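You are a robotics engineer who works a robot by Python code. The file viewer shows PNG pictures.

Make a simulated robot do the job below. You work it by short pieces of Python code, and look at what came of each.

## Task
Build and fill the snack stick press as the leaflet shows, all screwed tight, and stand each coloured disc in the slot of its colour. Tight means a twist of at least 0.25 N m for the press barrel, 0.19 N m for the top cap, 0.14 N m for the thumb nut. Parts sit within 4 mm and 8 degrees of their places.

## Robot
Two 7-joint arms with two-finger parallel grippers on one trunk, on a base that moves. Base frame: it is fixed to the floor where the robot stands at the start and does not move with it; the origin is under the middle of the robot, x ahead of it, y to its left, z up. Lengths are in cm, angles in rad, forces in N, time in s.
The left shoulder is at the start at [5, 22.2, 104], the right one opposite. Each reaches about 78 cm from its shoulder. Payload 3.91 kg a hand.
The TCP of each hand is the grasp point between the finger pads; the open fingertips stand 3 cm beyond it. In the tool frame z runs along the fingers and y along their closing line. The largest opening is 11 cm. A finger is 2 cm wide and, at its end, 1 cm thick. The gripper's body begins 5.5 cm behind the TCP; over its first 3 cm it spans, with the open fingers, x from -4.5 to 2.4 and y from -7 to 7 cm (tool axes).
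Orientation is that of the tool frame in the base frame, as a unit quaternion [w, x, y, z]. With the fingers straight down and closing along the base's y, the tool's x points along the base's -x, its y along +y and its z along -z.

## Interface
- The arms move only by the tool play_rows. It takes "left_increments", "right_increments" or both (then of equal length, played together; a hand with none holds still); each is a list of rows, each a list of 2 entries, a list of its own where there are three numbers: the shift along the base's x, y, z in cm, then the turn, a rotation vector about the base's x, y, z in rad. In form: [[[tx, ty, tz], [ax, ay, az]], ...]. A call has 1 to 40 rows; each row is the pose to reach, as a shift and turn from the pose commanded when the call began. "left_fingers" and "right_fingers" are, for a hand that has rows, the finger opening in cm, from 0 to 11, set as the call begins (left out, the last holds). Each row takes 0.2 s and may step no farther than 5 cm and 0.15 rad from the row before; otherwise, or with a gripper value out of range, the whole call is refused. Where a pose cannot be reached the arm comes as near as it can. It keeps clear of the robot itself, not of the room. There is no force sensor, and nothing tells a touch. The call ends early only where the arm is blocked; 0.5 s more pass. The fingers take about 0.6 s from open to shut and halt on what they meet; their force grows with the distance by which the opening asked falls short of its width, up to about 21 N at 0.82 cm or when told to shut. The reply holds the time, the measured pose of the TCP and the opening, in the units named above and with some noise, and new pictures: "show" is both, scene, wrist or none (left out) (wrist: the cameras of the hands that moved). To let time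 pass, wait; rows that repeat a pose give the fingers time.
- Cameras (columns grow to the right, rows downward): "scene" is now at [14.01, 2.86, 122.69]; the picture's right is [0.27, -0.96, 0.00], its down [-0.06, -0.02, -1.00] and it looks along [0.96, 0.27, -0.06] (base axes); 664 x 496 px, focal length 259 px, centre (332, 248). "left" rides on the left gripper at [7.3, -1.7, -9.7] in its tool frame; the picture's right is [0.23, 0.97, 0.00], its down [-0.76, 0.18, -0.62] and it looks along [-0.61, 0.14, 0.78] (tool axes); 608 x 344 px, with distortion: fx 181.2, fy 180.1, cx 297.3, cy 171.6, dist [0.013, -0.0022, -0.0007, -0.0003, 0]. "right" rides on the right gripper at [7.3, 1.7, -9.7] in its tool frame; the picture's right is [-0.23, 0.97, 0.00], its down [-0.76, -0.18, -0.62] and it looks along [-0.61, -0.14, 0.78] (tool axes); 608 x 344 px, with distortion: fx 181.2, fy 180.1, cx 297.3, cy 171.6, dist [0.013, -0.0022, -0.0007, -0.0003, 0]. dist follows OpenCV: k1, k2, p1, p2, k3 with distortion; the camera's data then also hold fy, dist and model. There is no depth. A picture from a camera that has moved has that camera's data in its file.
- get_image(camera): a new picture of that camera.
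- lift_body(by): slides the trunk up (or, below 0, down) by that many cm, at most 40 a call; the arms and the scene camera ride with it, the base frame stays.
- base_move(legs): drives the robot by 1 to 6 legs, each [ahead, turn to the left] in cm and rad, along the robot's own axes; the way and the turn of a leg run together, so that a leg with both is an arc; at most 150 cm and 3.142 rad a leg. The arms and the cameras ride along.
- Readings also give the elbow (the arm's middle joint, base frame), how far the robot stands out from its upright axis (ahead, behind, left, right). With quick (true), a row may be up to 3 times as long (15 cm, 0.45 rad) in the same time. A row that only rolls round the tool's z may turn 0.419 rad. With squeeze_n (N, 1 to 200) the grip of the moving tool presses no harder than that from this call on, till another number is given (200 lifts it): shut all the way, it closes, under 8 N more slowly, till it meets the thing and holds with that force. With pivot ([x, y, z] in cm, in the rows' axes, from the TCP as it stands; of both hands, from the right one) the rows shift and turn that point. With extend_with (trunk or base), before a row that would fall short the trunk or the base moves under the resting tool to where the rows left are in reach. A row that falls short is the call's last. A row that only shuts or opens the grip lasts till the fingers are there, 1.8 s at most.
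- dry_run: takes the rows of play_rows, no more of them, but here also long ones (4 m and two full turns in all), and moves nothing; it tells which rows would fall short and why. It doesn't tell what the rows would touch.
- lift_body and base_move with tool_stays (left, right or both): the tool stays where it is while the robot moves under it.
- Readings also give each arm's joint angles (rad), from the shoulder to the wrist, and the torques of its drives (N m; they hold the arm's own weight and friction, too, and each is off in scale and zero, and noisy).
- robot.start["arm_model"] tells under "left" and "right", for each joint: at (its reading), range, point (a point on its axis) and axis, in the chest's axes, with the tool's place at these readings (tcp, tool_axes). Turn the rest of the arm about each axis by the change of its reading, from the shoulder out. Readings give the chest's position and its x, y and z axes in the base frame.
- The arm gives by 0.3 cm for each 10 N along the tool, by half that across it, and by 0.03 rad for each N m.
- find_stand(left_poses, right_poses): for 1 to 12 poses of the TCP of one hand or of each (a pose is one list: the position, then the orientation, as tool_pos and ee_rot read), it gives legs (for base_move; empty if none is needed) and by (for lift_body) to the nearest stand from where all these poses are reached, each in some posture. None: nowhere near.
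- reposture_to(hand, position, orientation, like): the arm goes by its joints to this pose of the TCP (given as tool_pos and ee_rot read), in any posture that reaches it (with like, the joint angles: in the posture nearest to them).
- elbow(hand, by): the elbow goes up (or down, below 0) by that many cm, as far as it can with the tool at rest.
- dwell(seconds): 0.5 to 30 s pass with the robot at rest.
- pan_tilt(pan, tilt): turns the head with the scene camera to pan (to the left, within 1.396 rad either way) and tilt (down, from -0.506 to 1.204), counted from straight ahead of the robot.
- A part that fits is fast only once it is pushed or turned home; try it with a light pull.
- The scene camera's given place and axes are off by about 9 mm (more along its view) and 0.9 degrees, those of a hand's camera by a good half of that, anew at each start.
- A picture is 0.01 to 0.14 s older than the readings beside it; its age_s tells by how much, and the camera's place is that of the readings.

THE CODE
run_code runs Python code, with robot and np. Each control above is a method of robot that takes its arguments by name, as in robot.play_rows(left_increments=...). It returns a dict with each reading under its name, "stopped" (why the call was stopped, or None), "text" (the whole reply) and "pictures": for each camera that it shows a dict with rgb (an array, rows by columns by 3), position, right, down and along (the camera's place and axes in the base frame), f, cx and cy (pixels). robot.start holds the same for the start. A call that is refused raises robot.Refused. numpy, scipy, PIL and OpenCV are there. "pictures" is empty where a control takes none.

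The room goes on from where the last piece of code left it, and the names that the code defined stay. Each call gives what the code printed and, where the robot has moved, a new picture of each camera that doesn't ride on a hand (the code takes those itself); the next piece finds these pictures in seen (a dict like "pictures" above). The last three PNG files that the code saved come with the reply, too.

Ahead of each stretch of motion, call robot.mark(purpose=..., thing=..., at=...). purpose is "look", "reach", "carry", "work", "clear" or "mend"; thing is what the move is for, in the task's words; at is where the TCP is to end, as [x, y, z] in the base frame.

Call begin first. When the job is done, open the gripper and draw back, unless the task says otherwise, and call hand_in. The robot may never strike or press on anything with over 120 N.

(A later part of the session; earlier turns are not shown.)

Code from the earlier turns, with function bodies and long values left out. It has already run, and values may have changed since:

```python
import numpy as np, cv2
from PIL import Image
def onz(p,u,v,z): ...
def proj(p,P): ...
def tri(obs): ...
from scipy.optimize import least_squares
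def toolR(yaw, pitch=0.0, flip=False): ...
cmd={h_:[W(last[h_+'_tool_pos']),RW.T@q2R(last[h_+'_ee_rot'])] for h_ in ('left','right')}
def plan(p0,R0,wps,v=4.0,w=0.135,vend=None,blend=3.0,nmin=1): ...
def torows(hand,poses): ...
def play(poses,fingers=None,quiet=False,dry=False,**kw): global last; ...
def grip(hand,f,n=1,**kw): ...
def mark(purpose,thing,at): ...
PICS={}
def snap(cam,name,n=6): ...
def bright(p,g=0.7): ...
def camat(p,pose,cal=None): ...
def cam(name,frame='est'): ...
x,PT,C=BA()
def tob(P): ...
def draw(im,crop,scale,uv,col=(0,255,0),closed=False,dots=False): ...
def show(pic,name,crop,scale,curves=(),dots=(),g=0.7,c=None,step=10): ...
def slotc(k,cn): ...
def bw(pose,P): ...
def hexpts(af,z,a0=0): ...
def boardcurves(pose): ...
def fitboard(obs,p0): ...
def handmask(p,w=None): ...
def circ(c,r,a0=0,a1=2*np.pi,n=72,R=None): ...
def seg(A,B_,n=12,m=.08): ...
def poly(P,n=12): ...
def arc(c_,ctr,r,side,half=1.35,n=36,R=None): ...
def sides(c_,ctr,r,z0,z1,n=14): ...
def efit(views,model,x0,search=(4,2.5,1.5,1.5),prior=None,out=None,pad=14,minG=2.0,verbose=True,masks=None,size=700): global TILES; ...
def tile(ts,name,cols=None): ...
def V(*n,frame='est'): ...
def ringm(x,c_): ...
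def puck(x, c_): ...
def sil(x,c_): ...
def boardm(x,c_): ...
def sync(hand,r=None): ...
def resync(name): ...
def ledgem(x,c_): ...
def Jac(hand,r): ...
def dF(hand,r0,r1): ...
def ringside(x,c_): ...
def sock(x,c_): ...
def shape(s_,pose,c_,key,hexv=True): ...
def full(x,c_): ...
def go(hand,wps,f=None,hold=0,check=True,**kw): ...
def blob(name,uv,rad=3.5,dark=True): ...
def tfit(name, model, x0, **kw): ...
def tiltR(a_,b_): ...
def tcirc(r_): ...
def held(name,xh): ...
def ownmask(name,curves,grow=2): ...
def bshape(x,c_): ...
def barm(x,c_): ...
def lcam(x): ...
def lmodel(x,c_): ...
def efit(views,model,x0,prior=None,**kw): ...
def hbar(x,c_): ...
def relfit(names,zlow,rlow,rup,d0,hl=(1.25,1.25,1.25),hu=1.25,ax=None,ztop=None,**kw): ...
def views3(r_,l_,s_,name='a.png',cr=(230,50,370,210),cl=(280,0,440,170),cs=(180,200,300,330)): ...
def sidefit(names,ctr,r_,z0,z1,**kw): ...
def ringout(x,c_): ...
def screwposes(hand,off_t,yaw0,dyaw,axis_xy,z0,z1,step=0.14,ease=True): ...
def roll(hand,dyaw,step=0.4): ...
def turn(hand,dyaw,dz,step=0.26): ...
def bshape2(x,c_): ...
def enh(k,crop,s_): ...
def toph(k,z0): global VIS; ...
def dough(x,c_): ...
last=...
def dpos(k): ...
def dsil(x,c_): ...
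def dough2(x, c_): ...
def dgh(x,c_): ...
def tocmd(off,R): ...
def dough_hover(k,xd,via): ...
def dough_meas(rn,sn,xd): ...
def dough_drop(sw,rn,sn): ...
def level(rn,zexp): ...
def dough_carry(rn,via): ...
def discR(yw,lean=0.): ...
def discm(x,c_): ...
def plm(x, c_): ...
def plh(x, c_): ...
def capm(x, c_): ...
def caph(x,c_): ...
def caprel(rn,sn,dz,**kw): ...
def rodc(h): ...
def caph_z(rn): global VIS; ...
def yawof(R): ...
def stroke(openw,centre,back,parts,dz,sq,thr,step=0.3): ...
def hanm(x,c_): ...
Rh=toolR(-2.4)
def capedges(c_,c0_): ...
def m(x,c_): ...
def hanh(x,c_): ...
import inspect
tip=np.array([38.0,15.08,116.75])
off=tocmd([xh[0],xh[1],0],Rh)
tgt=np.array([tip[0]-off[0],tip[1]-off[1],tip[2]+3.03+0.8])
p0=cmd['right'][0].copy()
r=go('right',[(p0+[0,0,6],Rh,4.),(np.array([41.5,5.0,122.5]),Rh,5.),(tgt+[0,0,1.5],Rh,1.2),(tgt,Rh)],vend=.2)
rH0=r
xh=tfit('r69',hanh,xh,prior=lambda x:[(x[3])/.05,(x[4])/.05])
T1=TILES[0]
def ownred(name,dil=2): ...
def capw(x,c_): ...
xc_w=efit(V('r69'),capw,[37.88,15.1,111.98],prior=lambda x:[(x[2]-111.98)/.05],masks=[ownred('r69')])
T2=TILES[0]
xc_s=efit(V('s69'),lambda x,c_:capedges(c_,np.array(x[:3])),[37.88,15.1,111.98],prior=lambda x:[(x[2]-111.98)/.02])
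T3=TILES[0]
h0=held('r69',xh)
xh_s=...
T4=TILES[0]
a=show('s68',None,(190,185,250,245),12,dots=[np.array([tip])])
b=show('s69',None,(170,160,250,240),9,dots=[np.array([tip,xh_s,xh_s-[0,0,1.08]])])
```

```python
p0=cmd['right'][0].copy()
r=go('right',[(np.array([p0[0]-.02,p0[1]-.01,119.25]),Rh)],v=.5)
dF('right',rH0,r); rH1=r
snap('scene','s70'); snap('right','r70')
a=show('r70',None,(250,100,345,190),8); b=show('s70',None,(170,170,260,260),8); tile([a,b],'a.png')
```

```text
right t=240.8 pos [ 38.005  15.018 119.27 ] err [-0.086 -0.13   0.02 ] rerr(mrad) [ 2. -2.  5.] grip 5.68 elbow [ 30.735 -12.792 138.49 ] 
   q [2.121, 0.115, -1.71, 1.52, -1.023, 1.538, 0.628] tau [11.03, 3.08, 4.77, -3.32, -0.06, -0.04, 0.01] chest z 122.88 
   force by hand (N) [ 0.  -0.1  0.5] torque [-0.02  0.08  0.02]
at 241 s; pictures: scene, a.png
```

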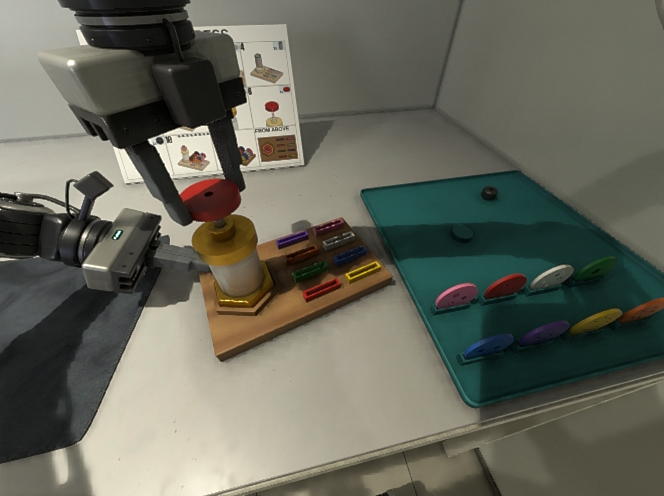

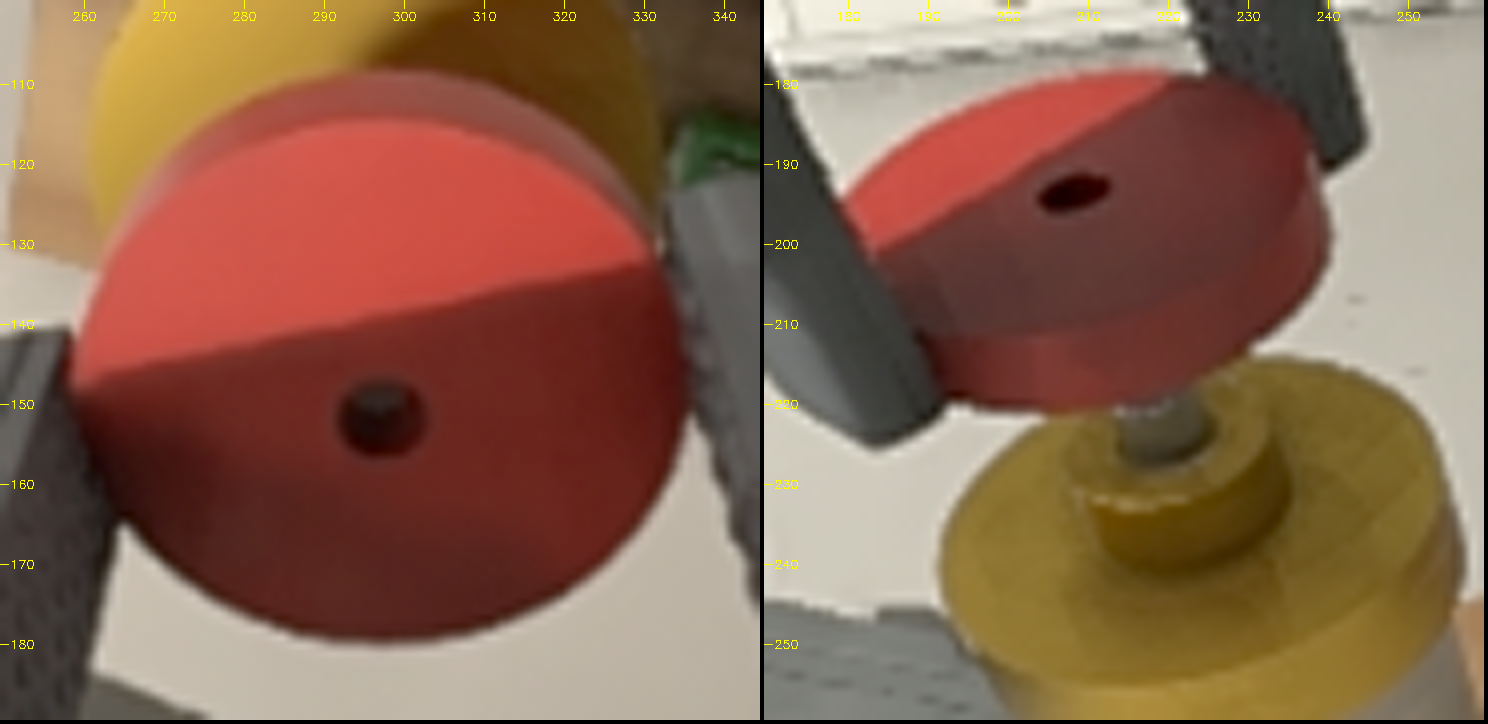

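```python
p0=cmd['right'][0].copy()
r=go('right',[(np.array([p0[0]-.03,p0[1],116.9]),Rh)],v=.7)
dF('right',rH0,r); rH2=r
snap('scene','s71'); snap('right','r71')
a=show('r71',None,(250,100,345,190),8); b=show('s71',None,(175,180,265,270),8); tile([a,b],'a.png')
xh2=tfit('r71',hanh,xh,prior=lambda x:[(x[3])/.05,(x[4])/.05]); print(held('r71',xh2))
```

```text
right t=242.3 pos [ 38.18   15.206 117.28 ] err [0.118 0.058 0.38 ] rerr(mrad) [ 4. -1.  3.] grip 5.68 elbow [ 31.048 -12.791 137.51 ] 
   q [2.091, 0.117, -1.731, 1.55, -1.052, 1.496, 0.642] tau [8.32, 1.75, 2.88, -1.81, -0.24, -0.14, 0.04] chest z 122.89 
   force by hand (N) [-0.3  0.6 -7.9] torque [-0.07 -0.15 -0.01]
fit [-0.125  0.005 -1.955 -0.001 -0.017] sd [0.025 0.017 0.057 0.016 0.012] n [103] med px 0.01
[ 38.054  15.152 115.315]
at 242 s; pictures: scene, a.png
```

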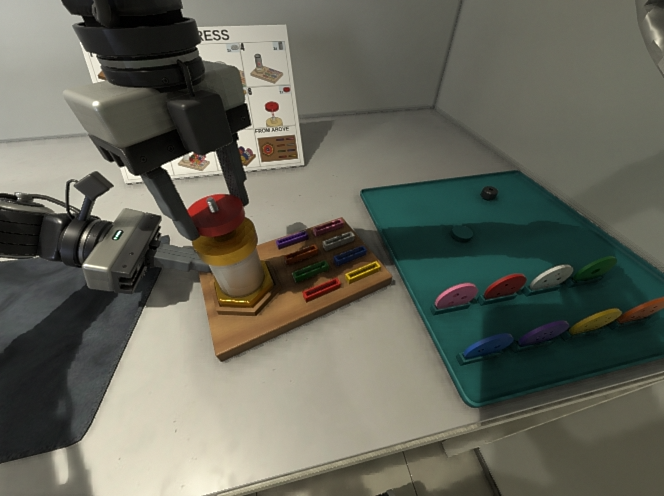

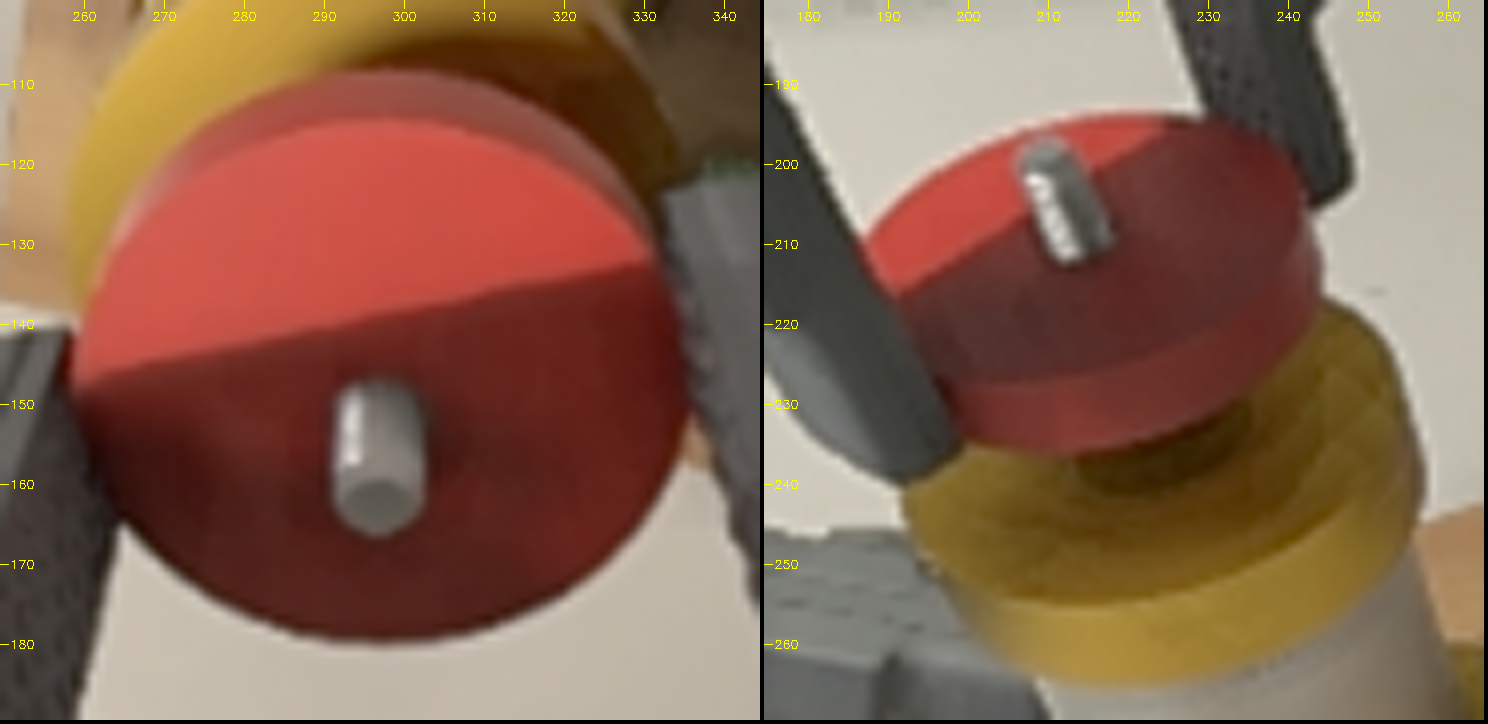

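```python
ax=np.array([38.03,15.02])
cs=[circ([ax[0],ax[1],114.15],.57)[0],circ([ax[0],ax[1],116.75],.3)[0]]
a=show('s68',None,(195,190,240,240),14,curves=cs)
xh_s=efit(V('s71'),lambda x,c_:[arc(c_,x[:3],2.88,'far',1.2),arc(c_,x[:3],2.88,'near',1.0),arc(c_,np.array(x[:3])-[0,0,1.08],2.88,'near',0.9)],[38.03,15.05,115.3],prior=lambda x:[(x[0]-38.03)/.03]); T4=TILES[0]
b=show('s71',None,(195,190,240,240),14,curves=cs+[circ([ax[0],ax[1],115.23],.4)[0]])
tile([a,b,T4],'a.png')
print([k for k in PICS])
n0=np.array([51.25,-34.95,100.6])
ts=[]
for k in ['s68','r69','r71','r66','r65','r64']:
    if k in PICS:
        uv=proj(cam(k),n0[None])[0]; H,W_=PICS[k]['rgb'].shape[:2]
        print(k,uv,np.linalg.norm(cam(k)['position']-n0))
        if 25<uv[0]<W_-25 and 25<uv[1]<H-25:
            u,v=uv.astype(int); ts.append(show(k,None,(u-24,v-24,u+24,v+24),10,curves=[circ([n0[0],n0[1],101.7],1.55)[0],circ([n0[0],n0[1],99.43],1.55)[0]],g=.55))
tile(ts,'b.png',3)
```

```text
fit [ 38.005  15.022 115.293] sd [0.056 0.036 0.042] n [103] med px 0.01
['S4', 'S5', 'S2', 'S0', 'r1', 's6', 'r2', 'r3', 's7', 'r4', 'r5', 'r6', 's8', 'r7', 'r8', 's9', 's10', 's11', 'r9', 's12', 'r10', 'r11', 's13', 'r12', 's14', 'r13', 's15', 'r14', 's16', 'r15', 'r16', 'r17', 's17', 'r18', 's18', 'r19', 's19', 'r20', 'l1', 's20', 'r21', 'r22', 'l2', 's22', 'r23', 'l3', 's23', 'r24', 'l4', 's24', 'r25', 'l5', 's25', 'r26', 'l6', 's26', 'r27', 'r28', 'l7', 's28', 'r29', 'l8', 's29', 'r30', 'l9', 's30', 'r31', 'l10', 's31', 'r32', 'l11', 's32', 'r33', 's33', 'l12', 'r34', 's34', 'l13', 'r35', 's35', 'r36', 'r37', 's37', 'r38a', 'r38', 's38', 'r39', 's39', 'r40', 'r40b', 'r41', 'r42', 's42', 'r43', 'r43b', 'r44', 'r45', 's45', 'r46', 'r46b', 'r47', 's47', 'r48', 's48', 'r49', 'r50', 's50', 'l14', 'r51', 's51', 'r52',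 's52', 'r53', 's53', 'r54', 'r55', 's55', 'r56', 's56', 'r57', 's57', 'r58', 's58', 'r59', 's59', 'r60', 's60', 'r61', 's61', 'r62', 's62', 'r63', 's63', 'r64', 's64', 'r65', 's65', 'r66', 's66', 'r67', 's68', 'r68', 'l68', 's69', 'r69', 's70', 'r70', 's71', 'r71']
s68 [488.62  192.735] 65.1132938691586
r69 [555.622 158.742] 61.57714921493006
r71 [576.341 169.187] 60.13740997837554
r66 [354.986 203.149] 18.113338179366608
r65 [366.756 254.403] 64.65986823667846
r64 [329.522 276.154] 63.10396733775189
at 242 s; pictures: a.png, b.png
```

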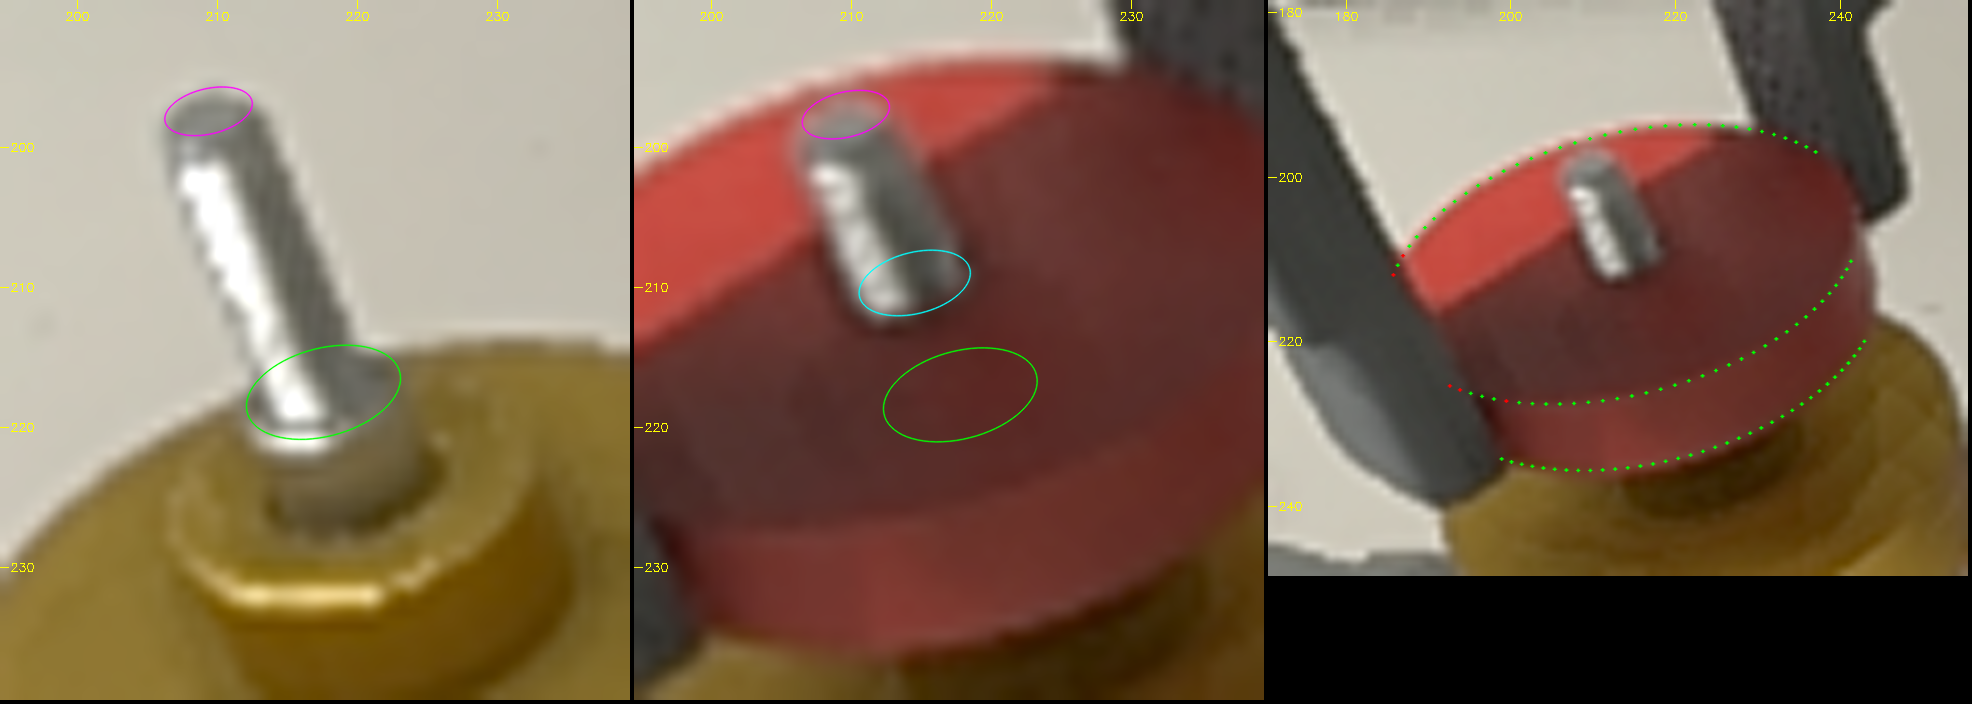

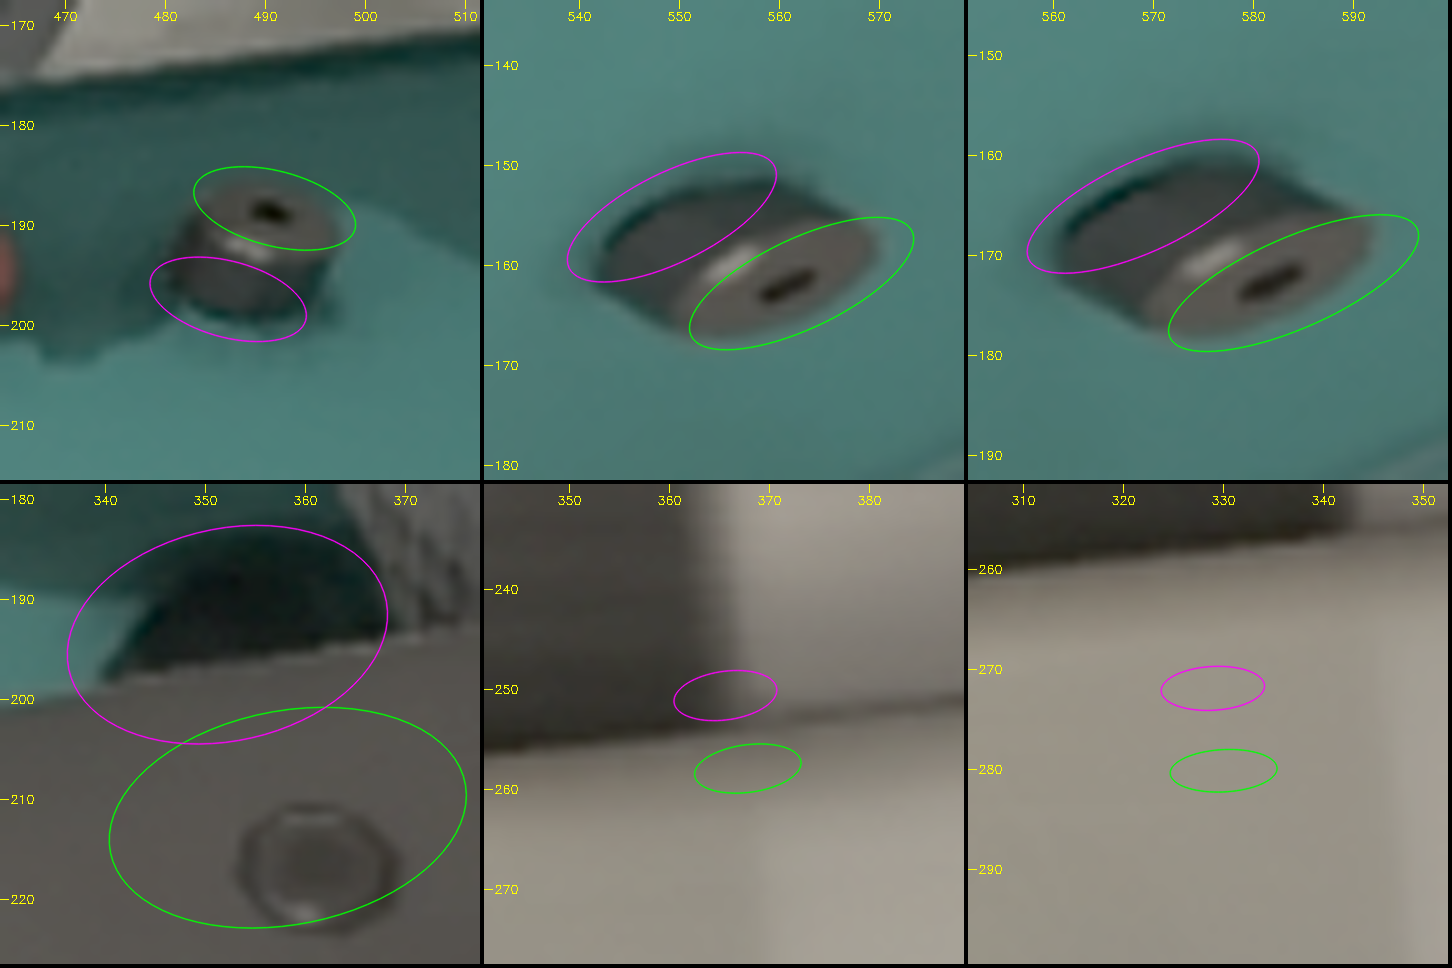

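```python
p0=cmd['right'][0].copy()
Rn=toolR(-0.6)
nh=np.array([51.2,-34.9,106.0])
wps=[(p0+[0,0,5.0],Rh,2.5),(np.array([44.,-8.,120.]),toolR(-1.6),8.),(nh+[0,0,4],Rn,3.),(nh,Rn)]
ps=[(p0+[0,0,.25],Rh)]*2+plan(p0+[0,0,.25],Rh,wps,vend=.25)
play({'right':ps},dry=True)
mark('reach','thumb nut',[51.2,-34.9,102.8])
d=robot.dry_run(right_increments=torows('right',ps))
if 'every row' in d['text']:
    r=play({'right':ps},{'right':7.0})
    snap('scene','s72'); snap('right','r72')
    Image.fromarray(cv2.resize(bright(PICS['s72'],.8),None,fx=2,fy=2,interpolation=cv2.INTER_CUBIC)).save('a.png')
    Image.fromarray(cv2.resize(bright(PICS['r72'],.7),None,fx=2,fy=2,interpolation=cv2.INTER_CUBIC)).save('b.png')
```

```text
dry 20 rows: every row is in reach
right t=246.7 pos [ 51.213 -34.706 106.05 ] err [0.013 0.194 0.05 ] rerr(mrad) [ 0.  0. -3.] grip 7.0 elbow [ 22.747 -35.813 125.   ] 
   q [1.705, 1.033, -1.723, 1.133, -1.492, 1.567, -2.428] tau [11.09, -1.01, 4.99, -0.65, -0.06, -0.06, 0.03] chest z 122.95
at 247 s; pictures: scene, a.png, b.png
```

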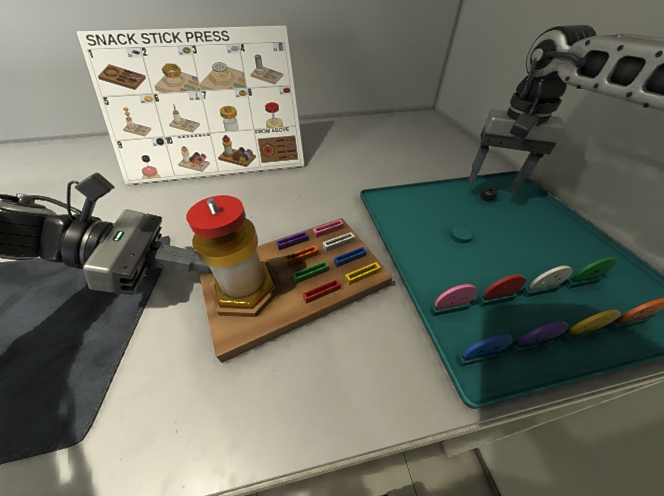

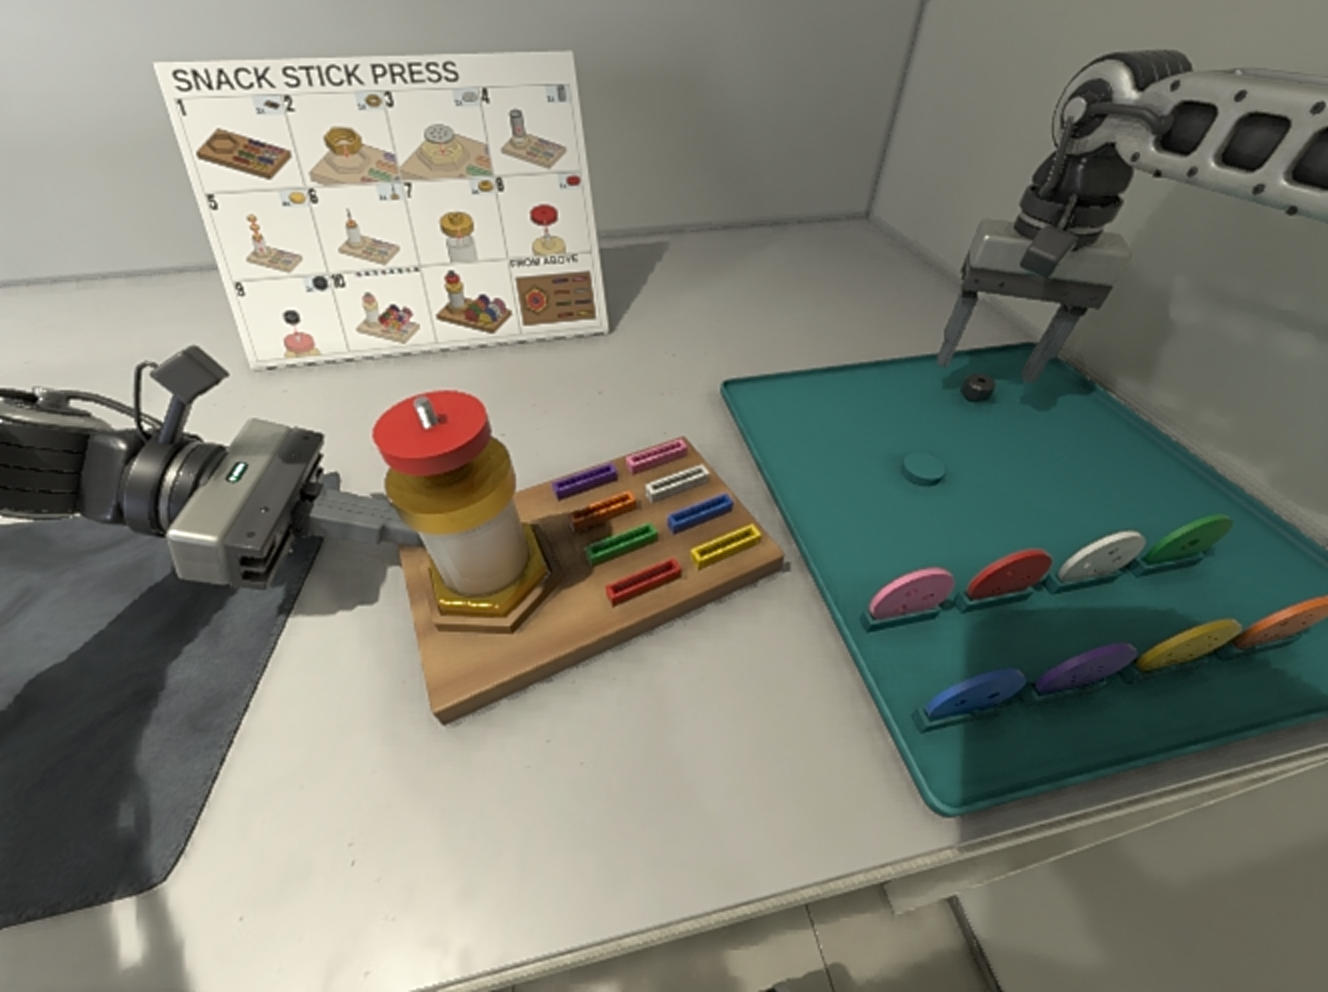

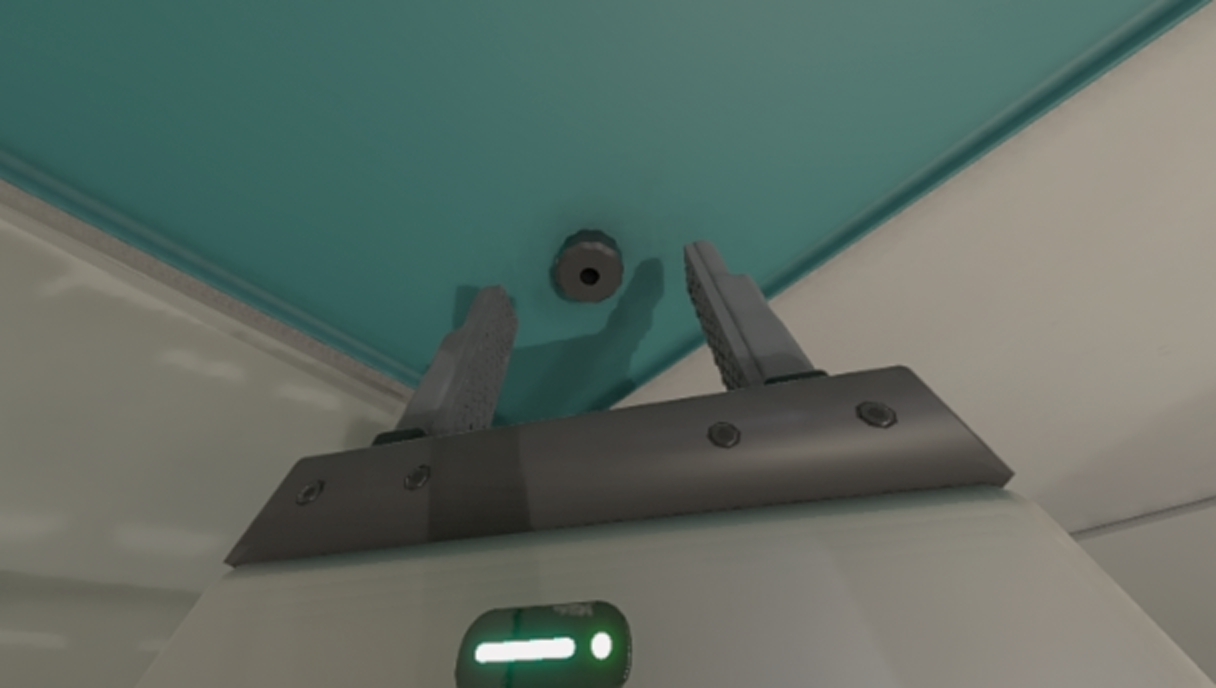

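```python
def nutm(x,c_): return [arc(c_,x[:3],x[3],'far',1.7),arc(c_,[x[0],x[1],99.43+x[5]],x[3],'near',1.1),circ(x[:3],x[4],n=24)]
xn=efit(V('r72'),nutm,[51.1,-34.6,101.45,1.5,.4,0.],prior=lambda x:[(x[2]-101.45)/.2,x[5]/.02],out='a.png')
xn2=efit(V('r72','r69','s68'),nutm,xn,prior=lambda x:[x[5]/.02],out='b.png')
print(cam('r72')['tool'][0])
show('r72','c.png',(268,108,322,158),18,g=.5);
```

```text
fit [ 51.132 -34.811 101.38    1.526   0.152   0.001] sd [0.091 0.087 0.338 0.072 0.089 0.04 ] n [42] med px 0.01
fit [ 51.359 -35.333 101.229   1.434   0.001   0.065] sd [0.02  0.027 0.036 0.021 0.025 0.028] n [87, 80, 88] med px 0.06
[ 51.234 -34.824 106.068]
at 247 s; pictures: a.png, b.png, c.png
```

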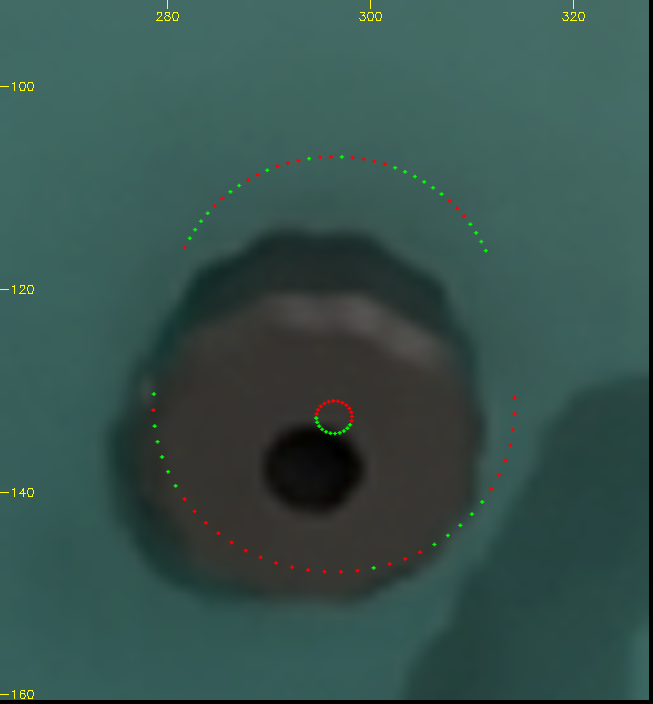

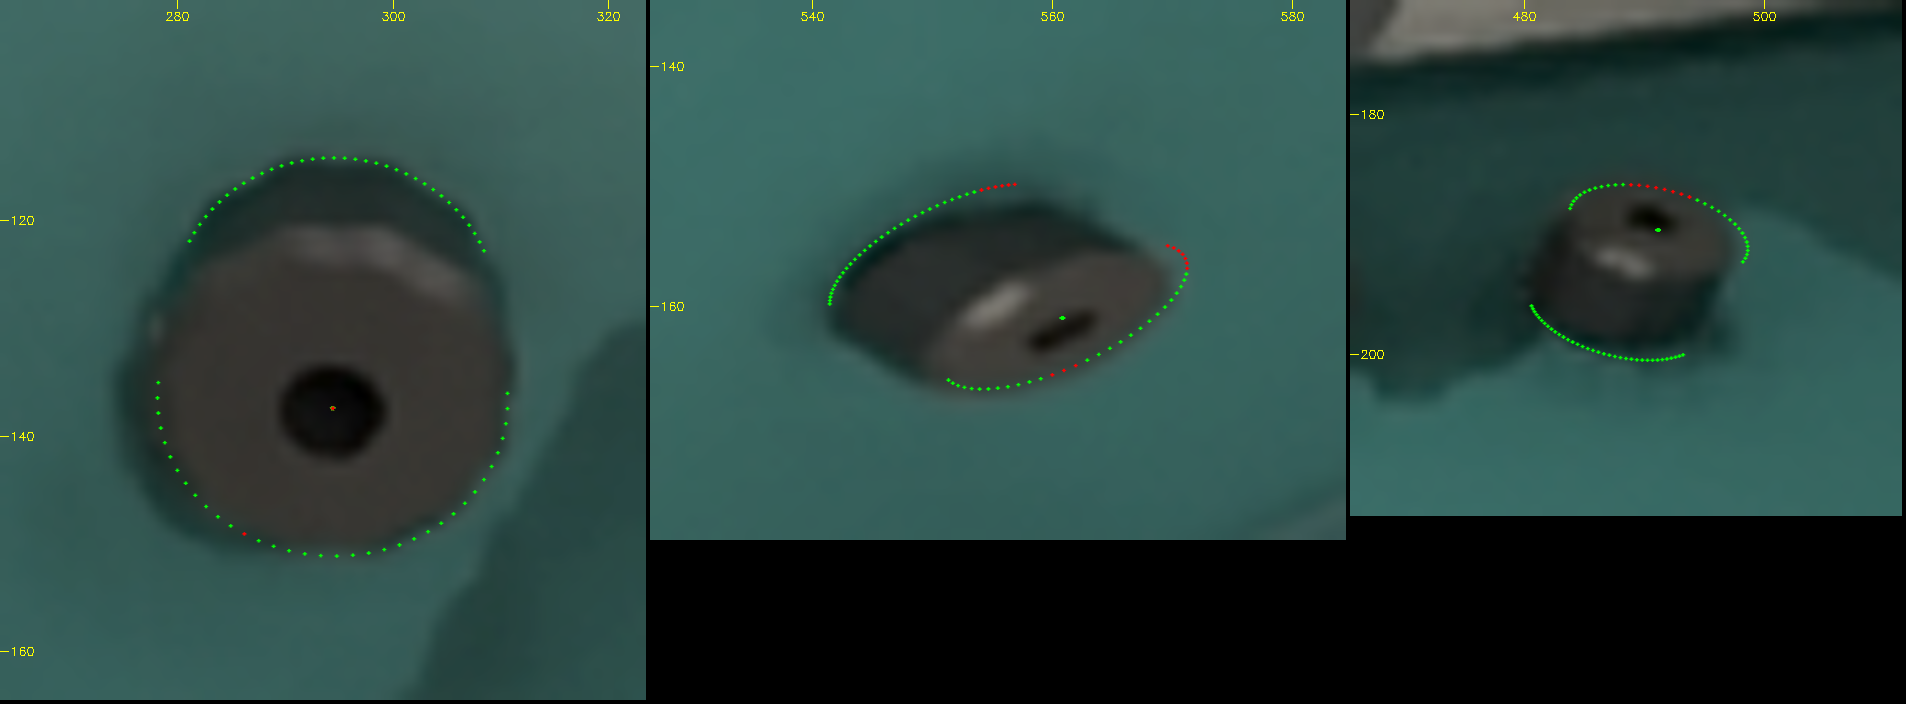

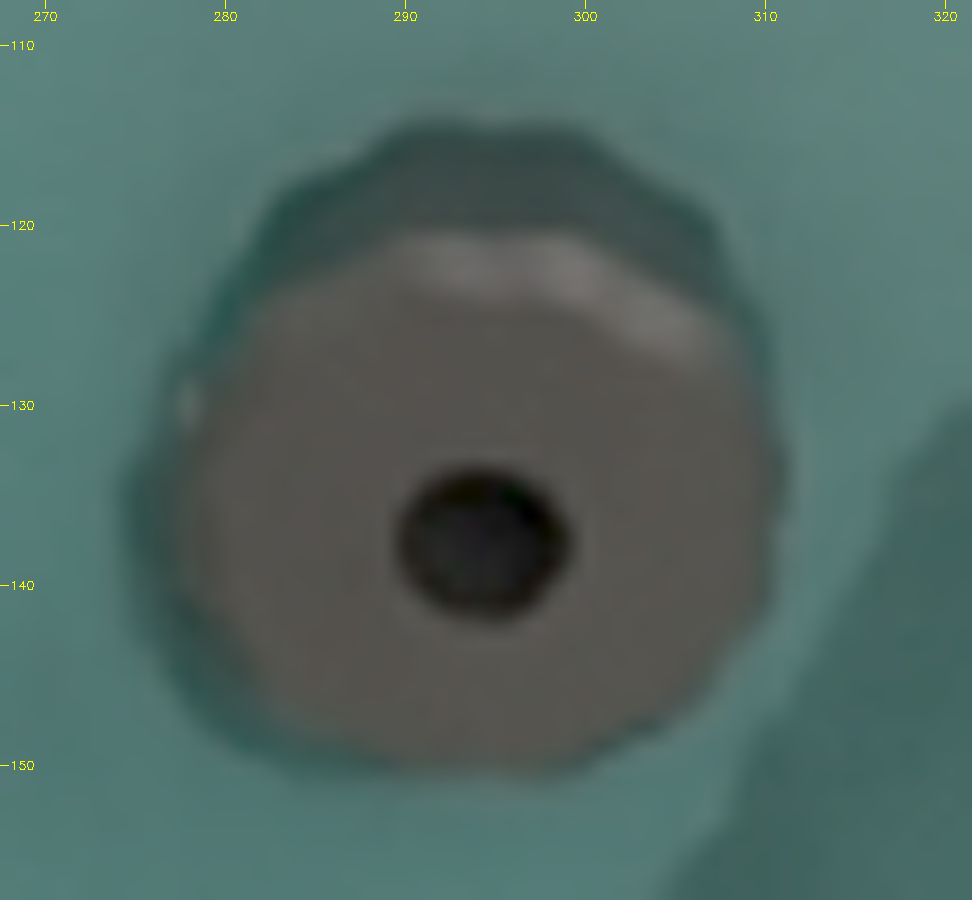

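```python
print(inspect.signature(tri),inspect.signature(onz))
obs=[('r72',(294.3,137.7)),('r69',(560.8,162.2)),('s68',(490.5,188.7)),('r71',(581.8,172.8))]
f=lambda x:np.concatenate([(proj(cam(k),x[None])[0]-uv)*(2 if k=='r72' else 1) for k,uv in obs])
s=least_squares(f,[51.3,-35.3,101.4]); print(s.x,s.fun)
for z in (101.2,101.4,101.6): print(z,onz(cam('r72'),(294.3,137.7),z))
x=s.x
cs=[circ(x,.42)[0],circ(x,1.2)[0],circ(x-[0,0,.28],1.48)[0],circ([x[0],x[1],99.43+.28],1.48)[0],circ([x[0],x[1],99.43],1.2)[0]]
show('r72','c.png',(268,108,322,158),18,g=.5,curves=cs);
```

```text
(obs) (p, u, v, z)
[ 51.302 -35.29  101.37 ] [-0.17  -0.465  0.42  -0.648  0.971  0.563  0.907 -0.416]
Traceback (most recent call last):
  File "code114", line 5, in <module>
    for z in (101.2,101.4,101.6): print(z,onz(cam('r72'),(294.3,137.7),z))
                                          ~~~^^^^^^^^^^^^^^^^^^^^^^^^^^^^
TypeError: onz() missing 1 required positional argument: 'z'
at 247 s; pictures: none, as the robot has not moved
```

```python
for z in (101.2,101.4,101.6): print(z,onz(cam('r72'),294.3,137.7,z))
x=onz(cam('r72'),294.3,137.7,101.4)
cs=[circ(x,.42)[0],circ(x,1.2)[0],circ(x-[0,0,.28],1.48)[0],circ([x[0],x[1],99.43+.28],1.48)[0],circ([x[0],x[1],99.43],1.2)[0]]
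show('r72','c.png',(268,108,322,158),18,g=.5,curves=cs);
```

```text
101.2 [ 51.382 -35.372 101.2  ]
101.4 [ 51.313 -35.29  101.4  ]
101.6 [ 51.243 -35.208 101.6  ]
at 247 s; pictures: c.png
```

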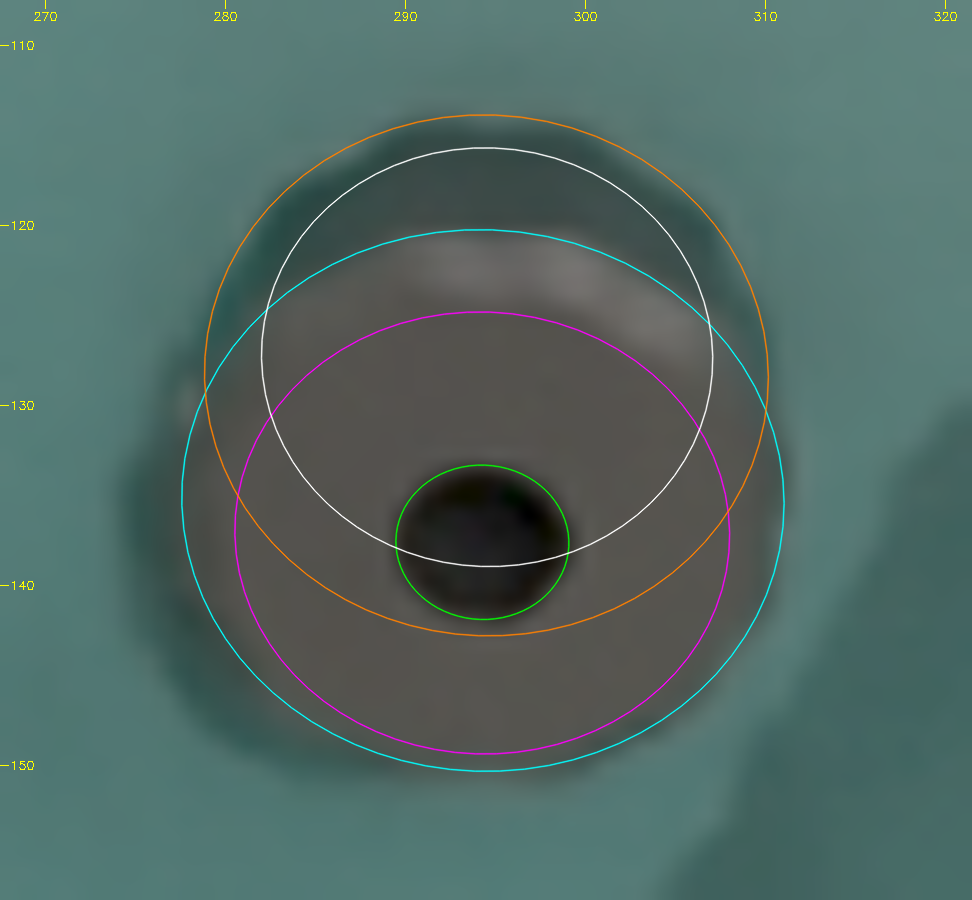

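```python
Rn=toolR(-0.87)
r=go('right',[(np.array([51.29,-35.36,102.72]),Rn)],f=4.6,v=1.5,w=.1)
r=grip('right',0,squeeze_n=200); rN0=r
snap('right','r73')
show('r73','c.png',(255,105,345,185),11,g=.5);
print(cam('r73')['tool'][0])
```

```text
right t=247.9 pos [ 51.21  -35.267 102.71 ] err [-0.08   0.093 -0.01 ] rerr(mrad) [ 3. -2.  5.] grip 4.58 elbow [ 22.68  -36.239 123.79 ] 
   q [1.637, 1.038, -1.731, 1.121, -1.494, 1.491, -2.182] tau [11.22, 0.01, 5.14, -1.02, 0.02, -0.09, 0.01] chest z 122.95 
right t=248.7 pos [ 51.229 -35.221 102.73 ] err [-0.061  0.139  0.01 ] rerr(mrad) [-5. -4.  2.] grip 2.85 elbow [ 22.876 -35.92  124.16 ] 
   q [1.639, 1.037, -1.733, 1.126, -1.501, 1.491, -2.173] tau [10.89, -1.01, 4.75, -0.99, 0.1, 0.01, -0.04] chest z 122.95 
[ 51.22  -35.211 102.686]
at 249 s; pictures: scene, c.png
```

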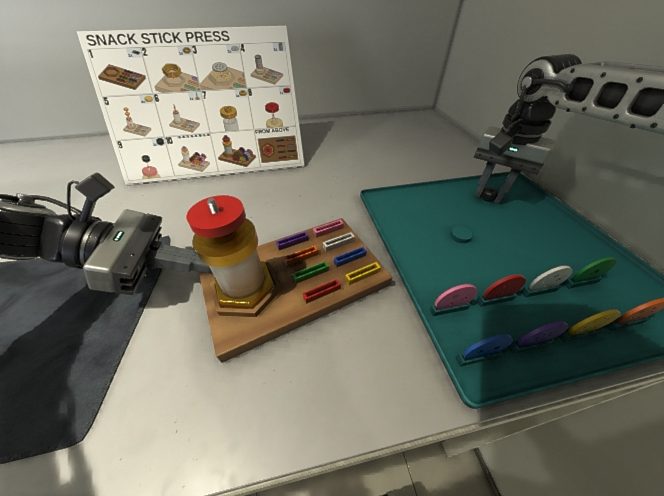

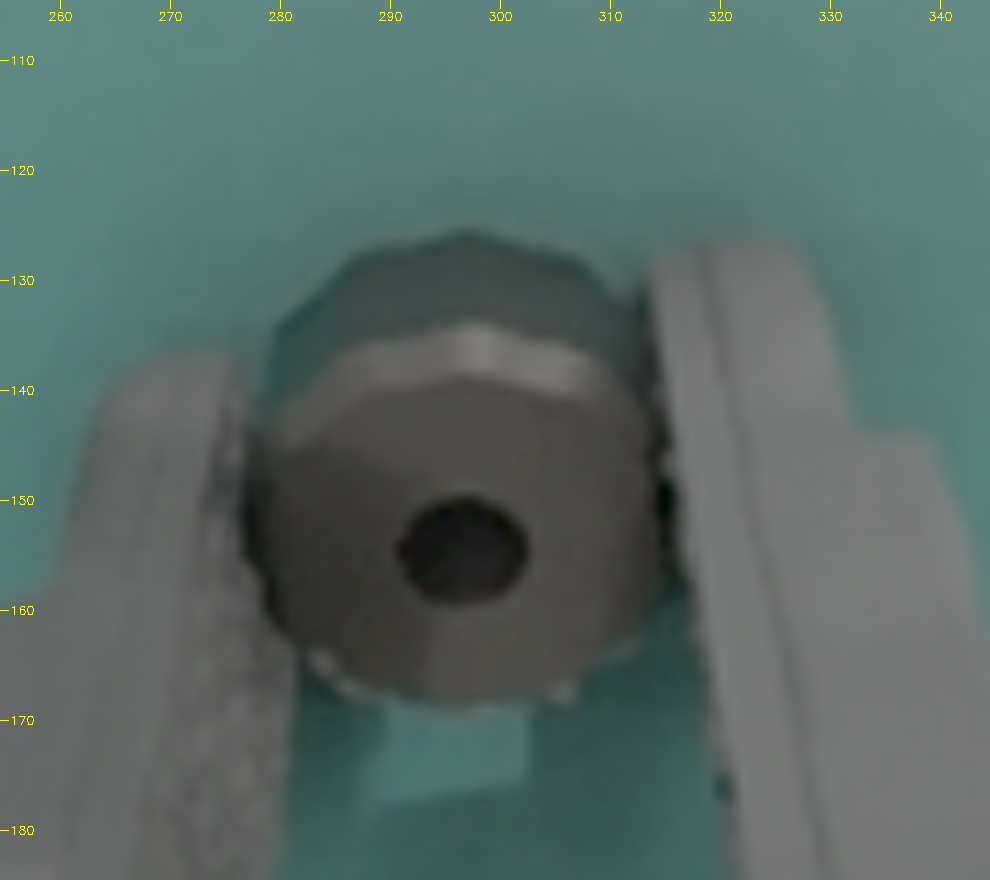

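```python
def tcam(name): return camat(PICS[name],(np.zeros(3),np.diag([1.,-1,-1])))
xnut=onz(tcam('r73'),296.7,154.5,-1.29); print('in hand',xnut)
RN=toolR(1.05)
tip=np.array([38.02,15.08,116.72])
off=tocmd([xnut[0],xnut[1],0],RN)
tgt=np.array([tip[0]-off[0],tip[1]-off[1],tip[2]+3.26+0.75])
mark('carry','thumb nut',[tgt[0],tgt[1],119.3])
p0=cmd['right'][0].copy()
r=go('right',[(p0+[0,0,6],Rn,4.),(np.array([44.,-10.,121.]),toolR(.15),8.),(tgt+[0,0,1.7],RN,1.3),(tgt,RN)],vend=.2)
rN1=r
snap('scene','s74'); snap('right','r74')
a=show('r74',None,(250,90,345,180),8,g=.55); b=show('s74',None,(170,155,260,245),8,g=.55); tile([a,b],'a.png')
```

```text
in hand [ 0.077  0.018 -1.29 ]
right t=252.9 pos [ 38.038  15.177 120.71 ] err [-0.004  0.022 -0.02 ] rerr(mrad) [-7. -4. -5.] grip 2.85 elbow [ 32.961 -12.397 134.02 ] 
   q [1.948, 0.108, -1.459, 1.494, -1.208, 1.745, -2.733] tau [11.47, 2.28, 5.21, -2.15, -0.04, -0.05, -0.01] chest z 122.9
at 253 s; pictures: scene, a.png
```

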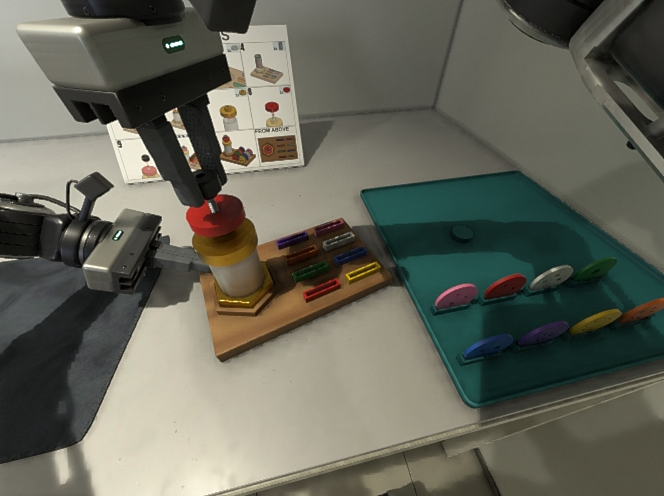

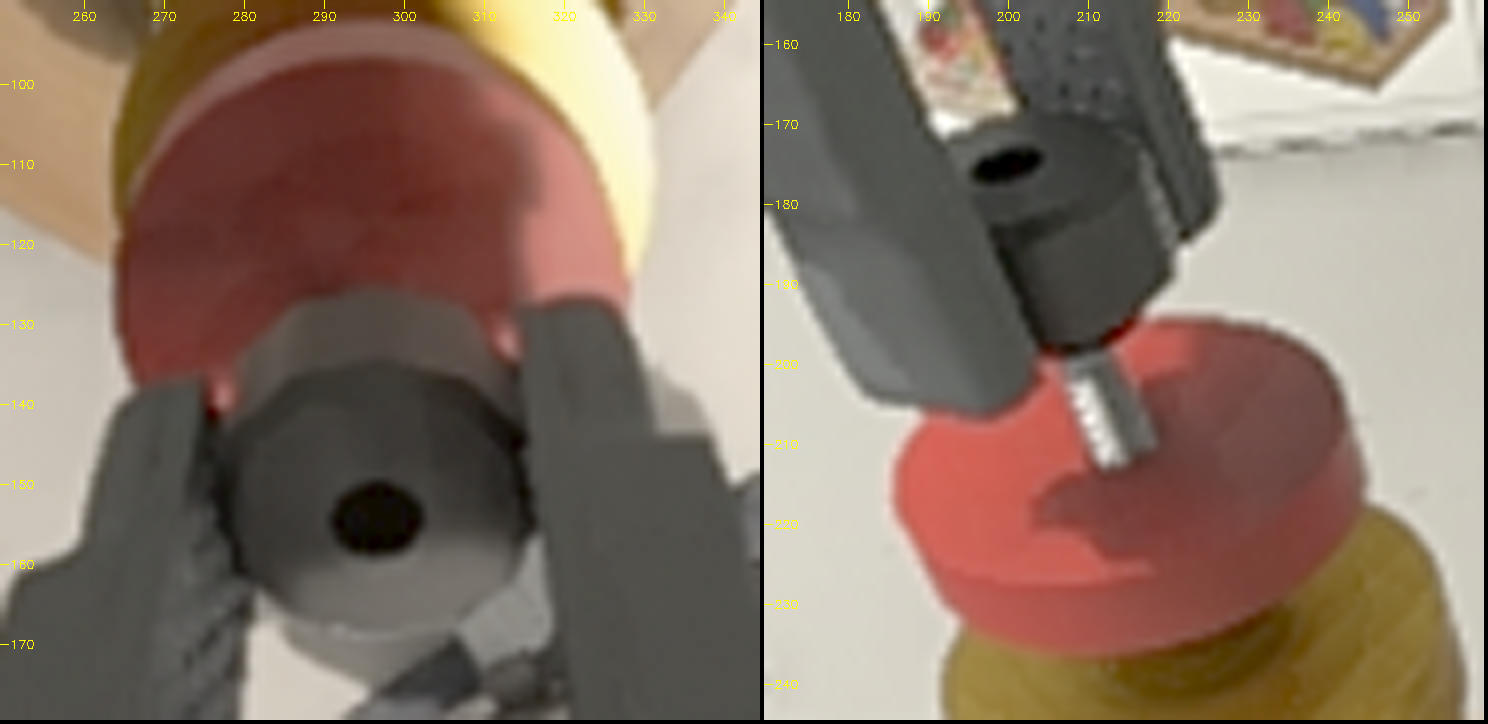

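```python
xnut=onz(tcam('r74'),296.7,154.4,-1.29); nw=held('r74',xnut); print('nut (wrist)',nw)
hw=efit(V('r74'),lambda x,c_:[arc(c_,x[:3],2.88,'near',1.75),arc(c_,np.array(x[:3])-[0,0,1.08],2.88,'near',1.0)],[38.03,15.08,115.3],prior=lambda x:[(x[2]-115.3)/.07]); T1=TILES[0]
hs=efit(V('s74'),lambda x,c_:[arc(c_,x[:3],2.88,'far',1.2),arc(c_,x[:3],2.88,'near',1.5),arc(c_,np.array(x[:3])-[0,0,1.08],2.88,'near',1.2)],[38.03,15.05,115.3],prior=lambda x:[(x[2]-115.3)/.03]); T2=TILES[0]
ns=onz(cam('s74'),199.8,175.2,nw[2]); print('nut (head)',ns)
dw=nw-hw; ds=ns-hs; print('wrist',dw,'head',ds)
for nm_,d_,c_ in (('wrist',dw,cam('r74')),('head',ds,cam('s74'))):
    u=(hw-c_['position'])[:2]; u/=np.linalg.norm(u); print(nm_,'along',u,u@d_[:2],'lateral',np.array([-u[1],u[0]])@d_[:2])
tile([T1,T2],'a.png')
```

```text
nut (wrist) [ 38.043  15.086 119.427]
fit [ 38.185  15.068 115.244] sd [0.026 0.022 0.107] n [62] med px 0.01
fit [ 38.028  15.009 115.295] sd [0.072 0.027 0.05 ] n [93] med px 0.0
nut (head) [ 37.931  15.029 119.427]
wrist [-0.142  0.018  4.183] head [-0.097  0.02   4.132]
wrist along [0.708 0.707] -0.08734725596969965 lateral 0.11293570525741967
head along [0.961 0.276] -0.08782779152756177 lateral 0.046115215636576994
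at 253 s; pictures: a.png
```

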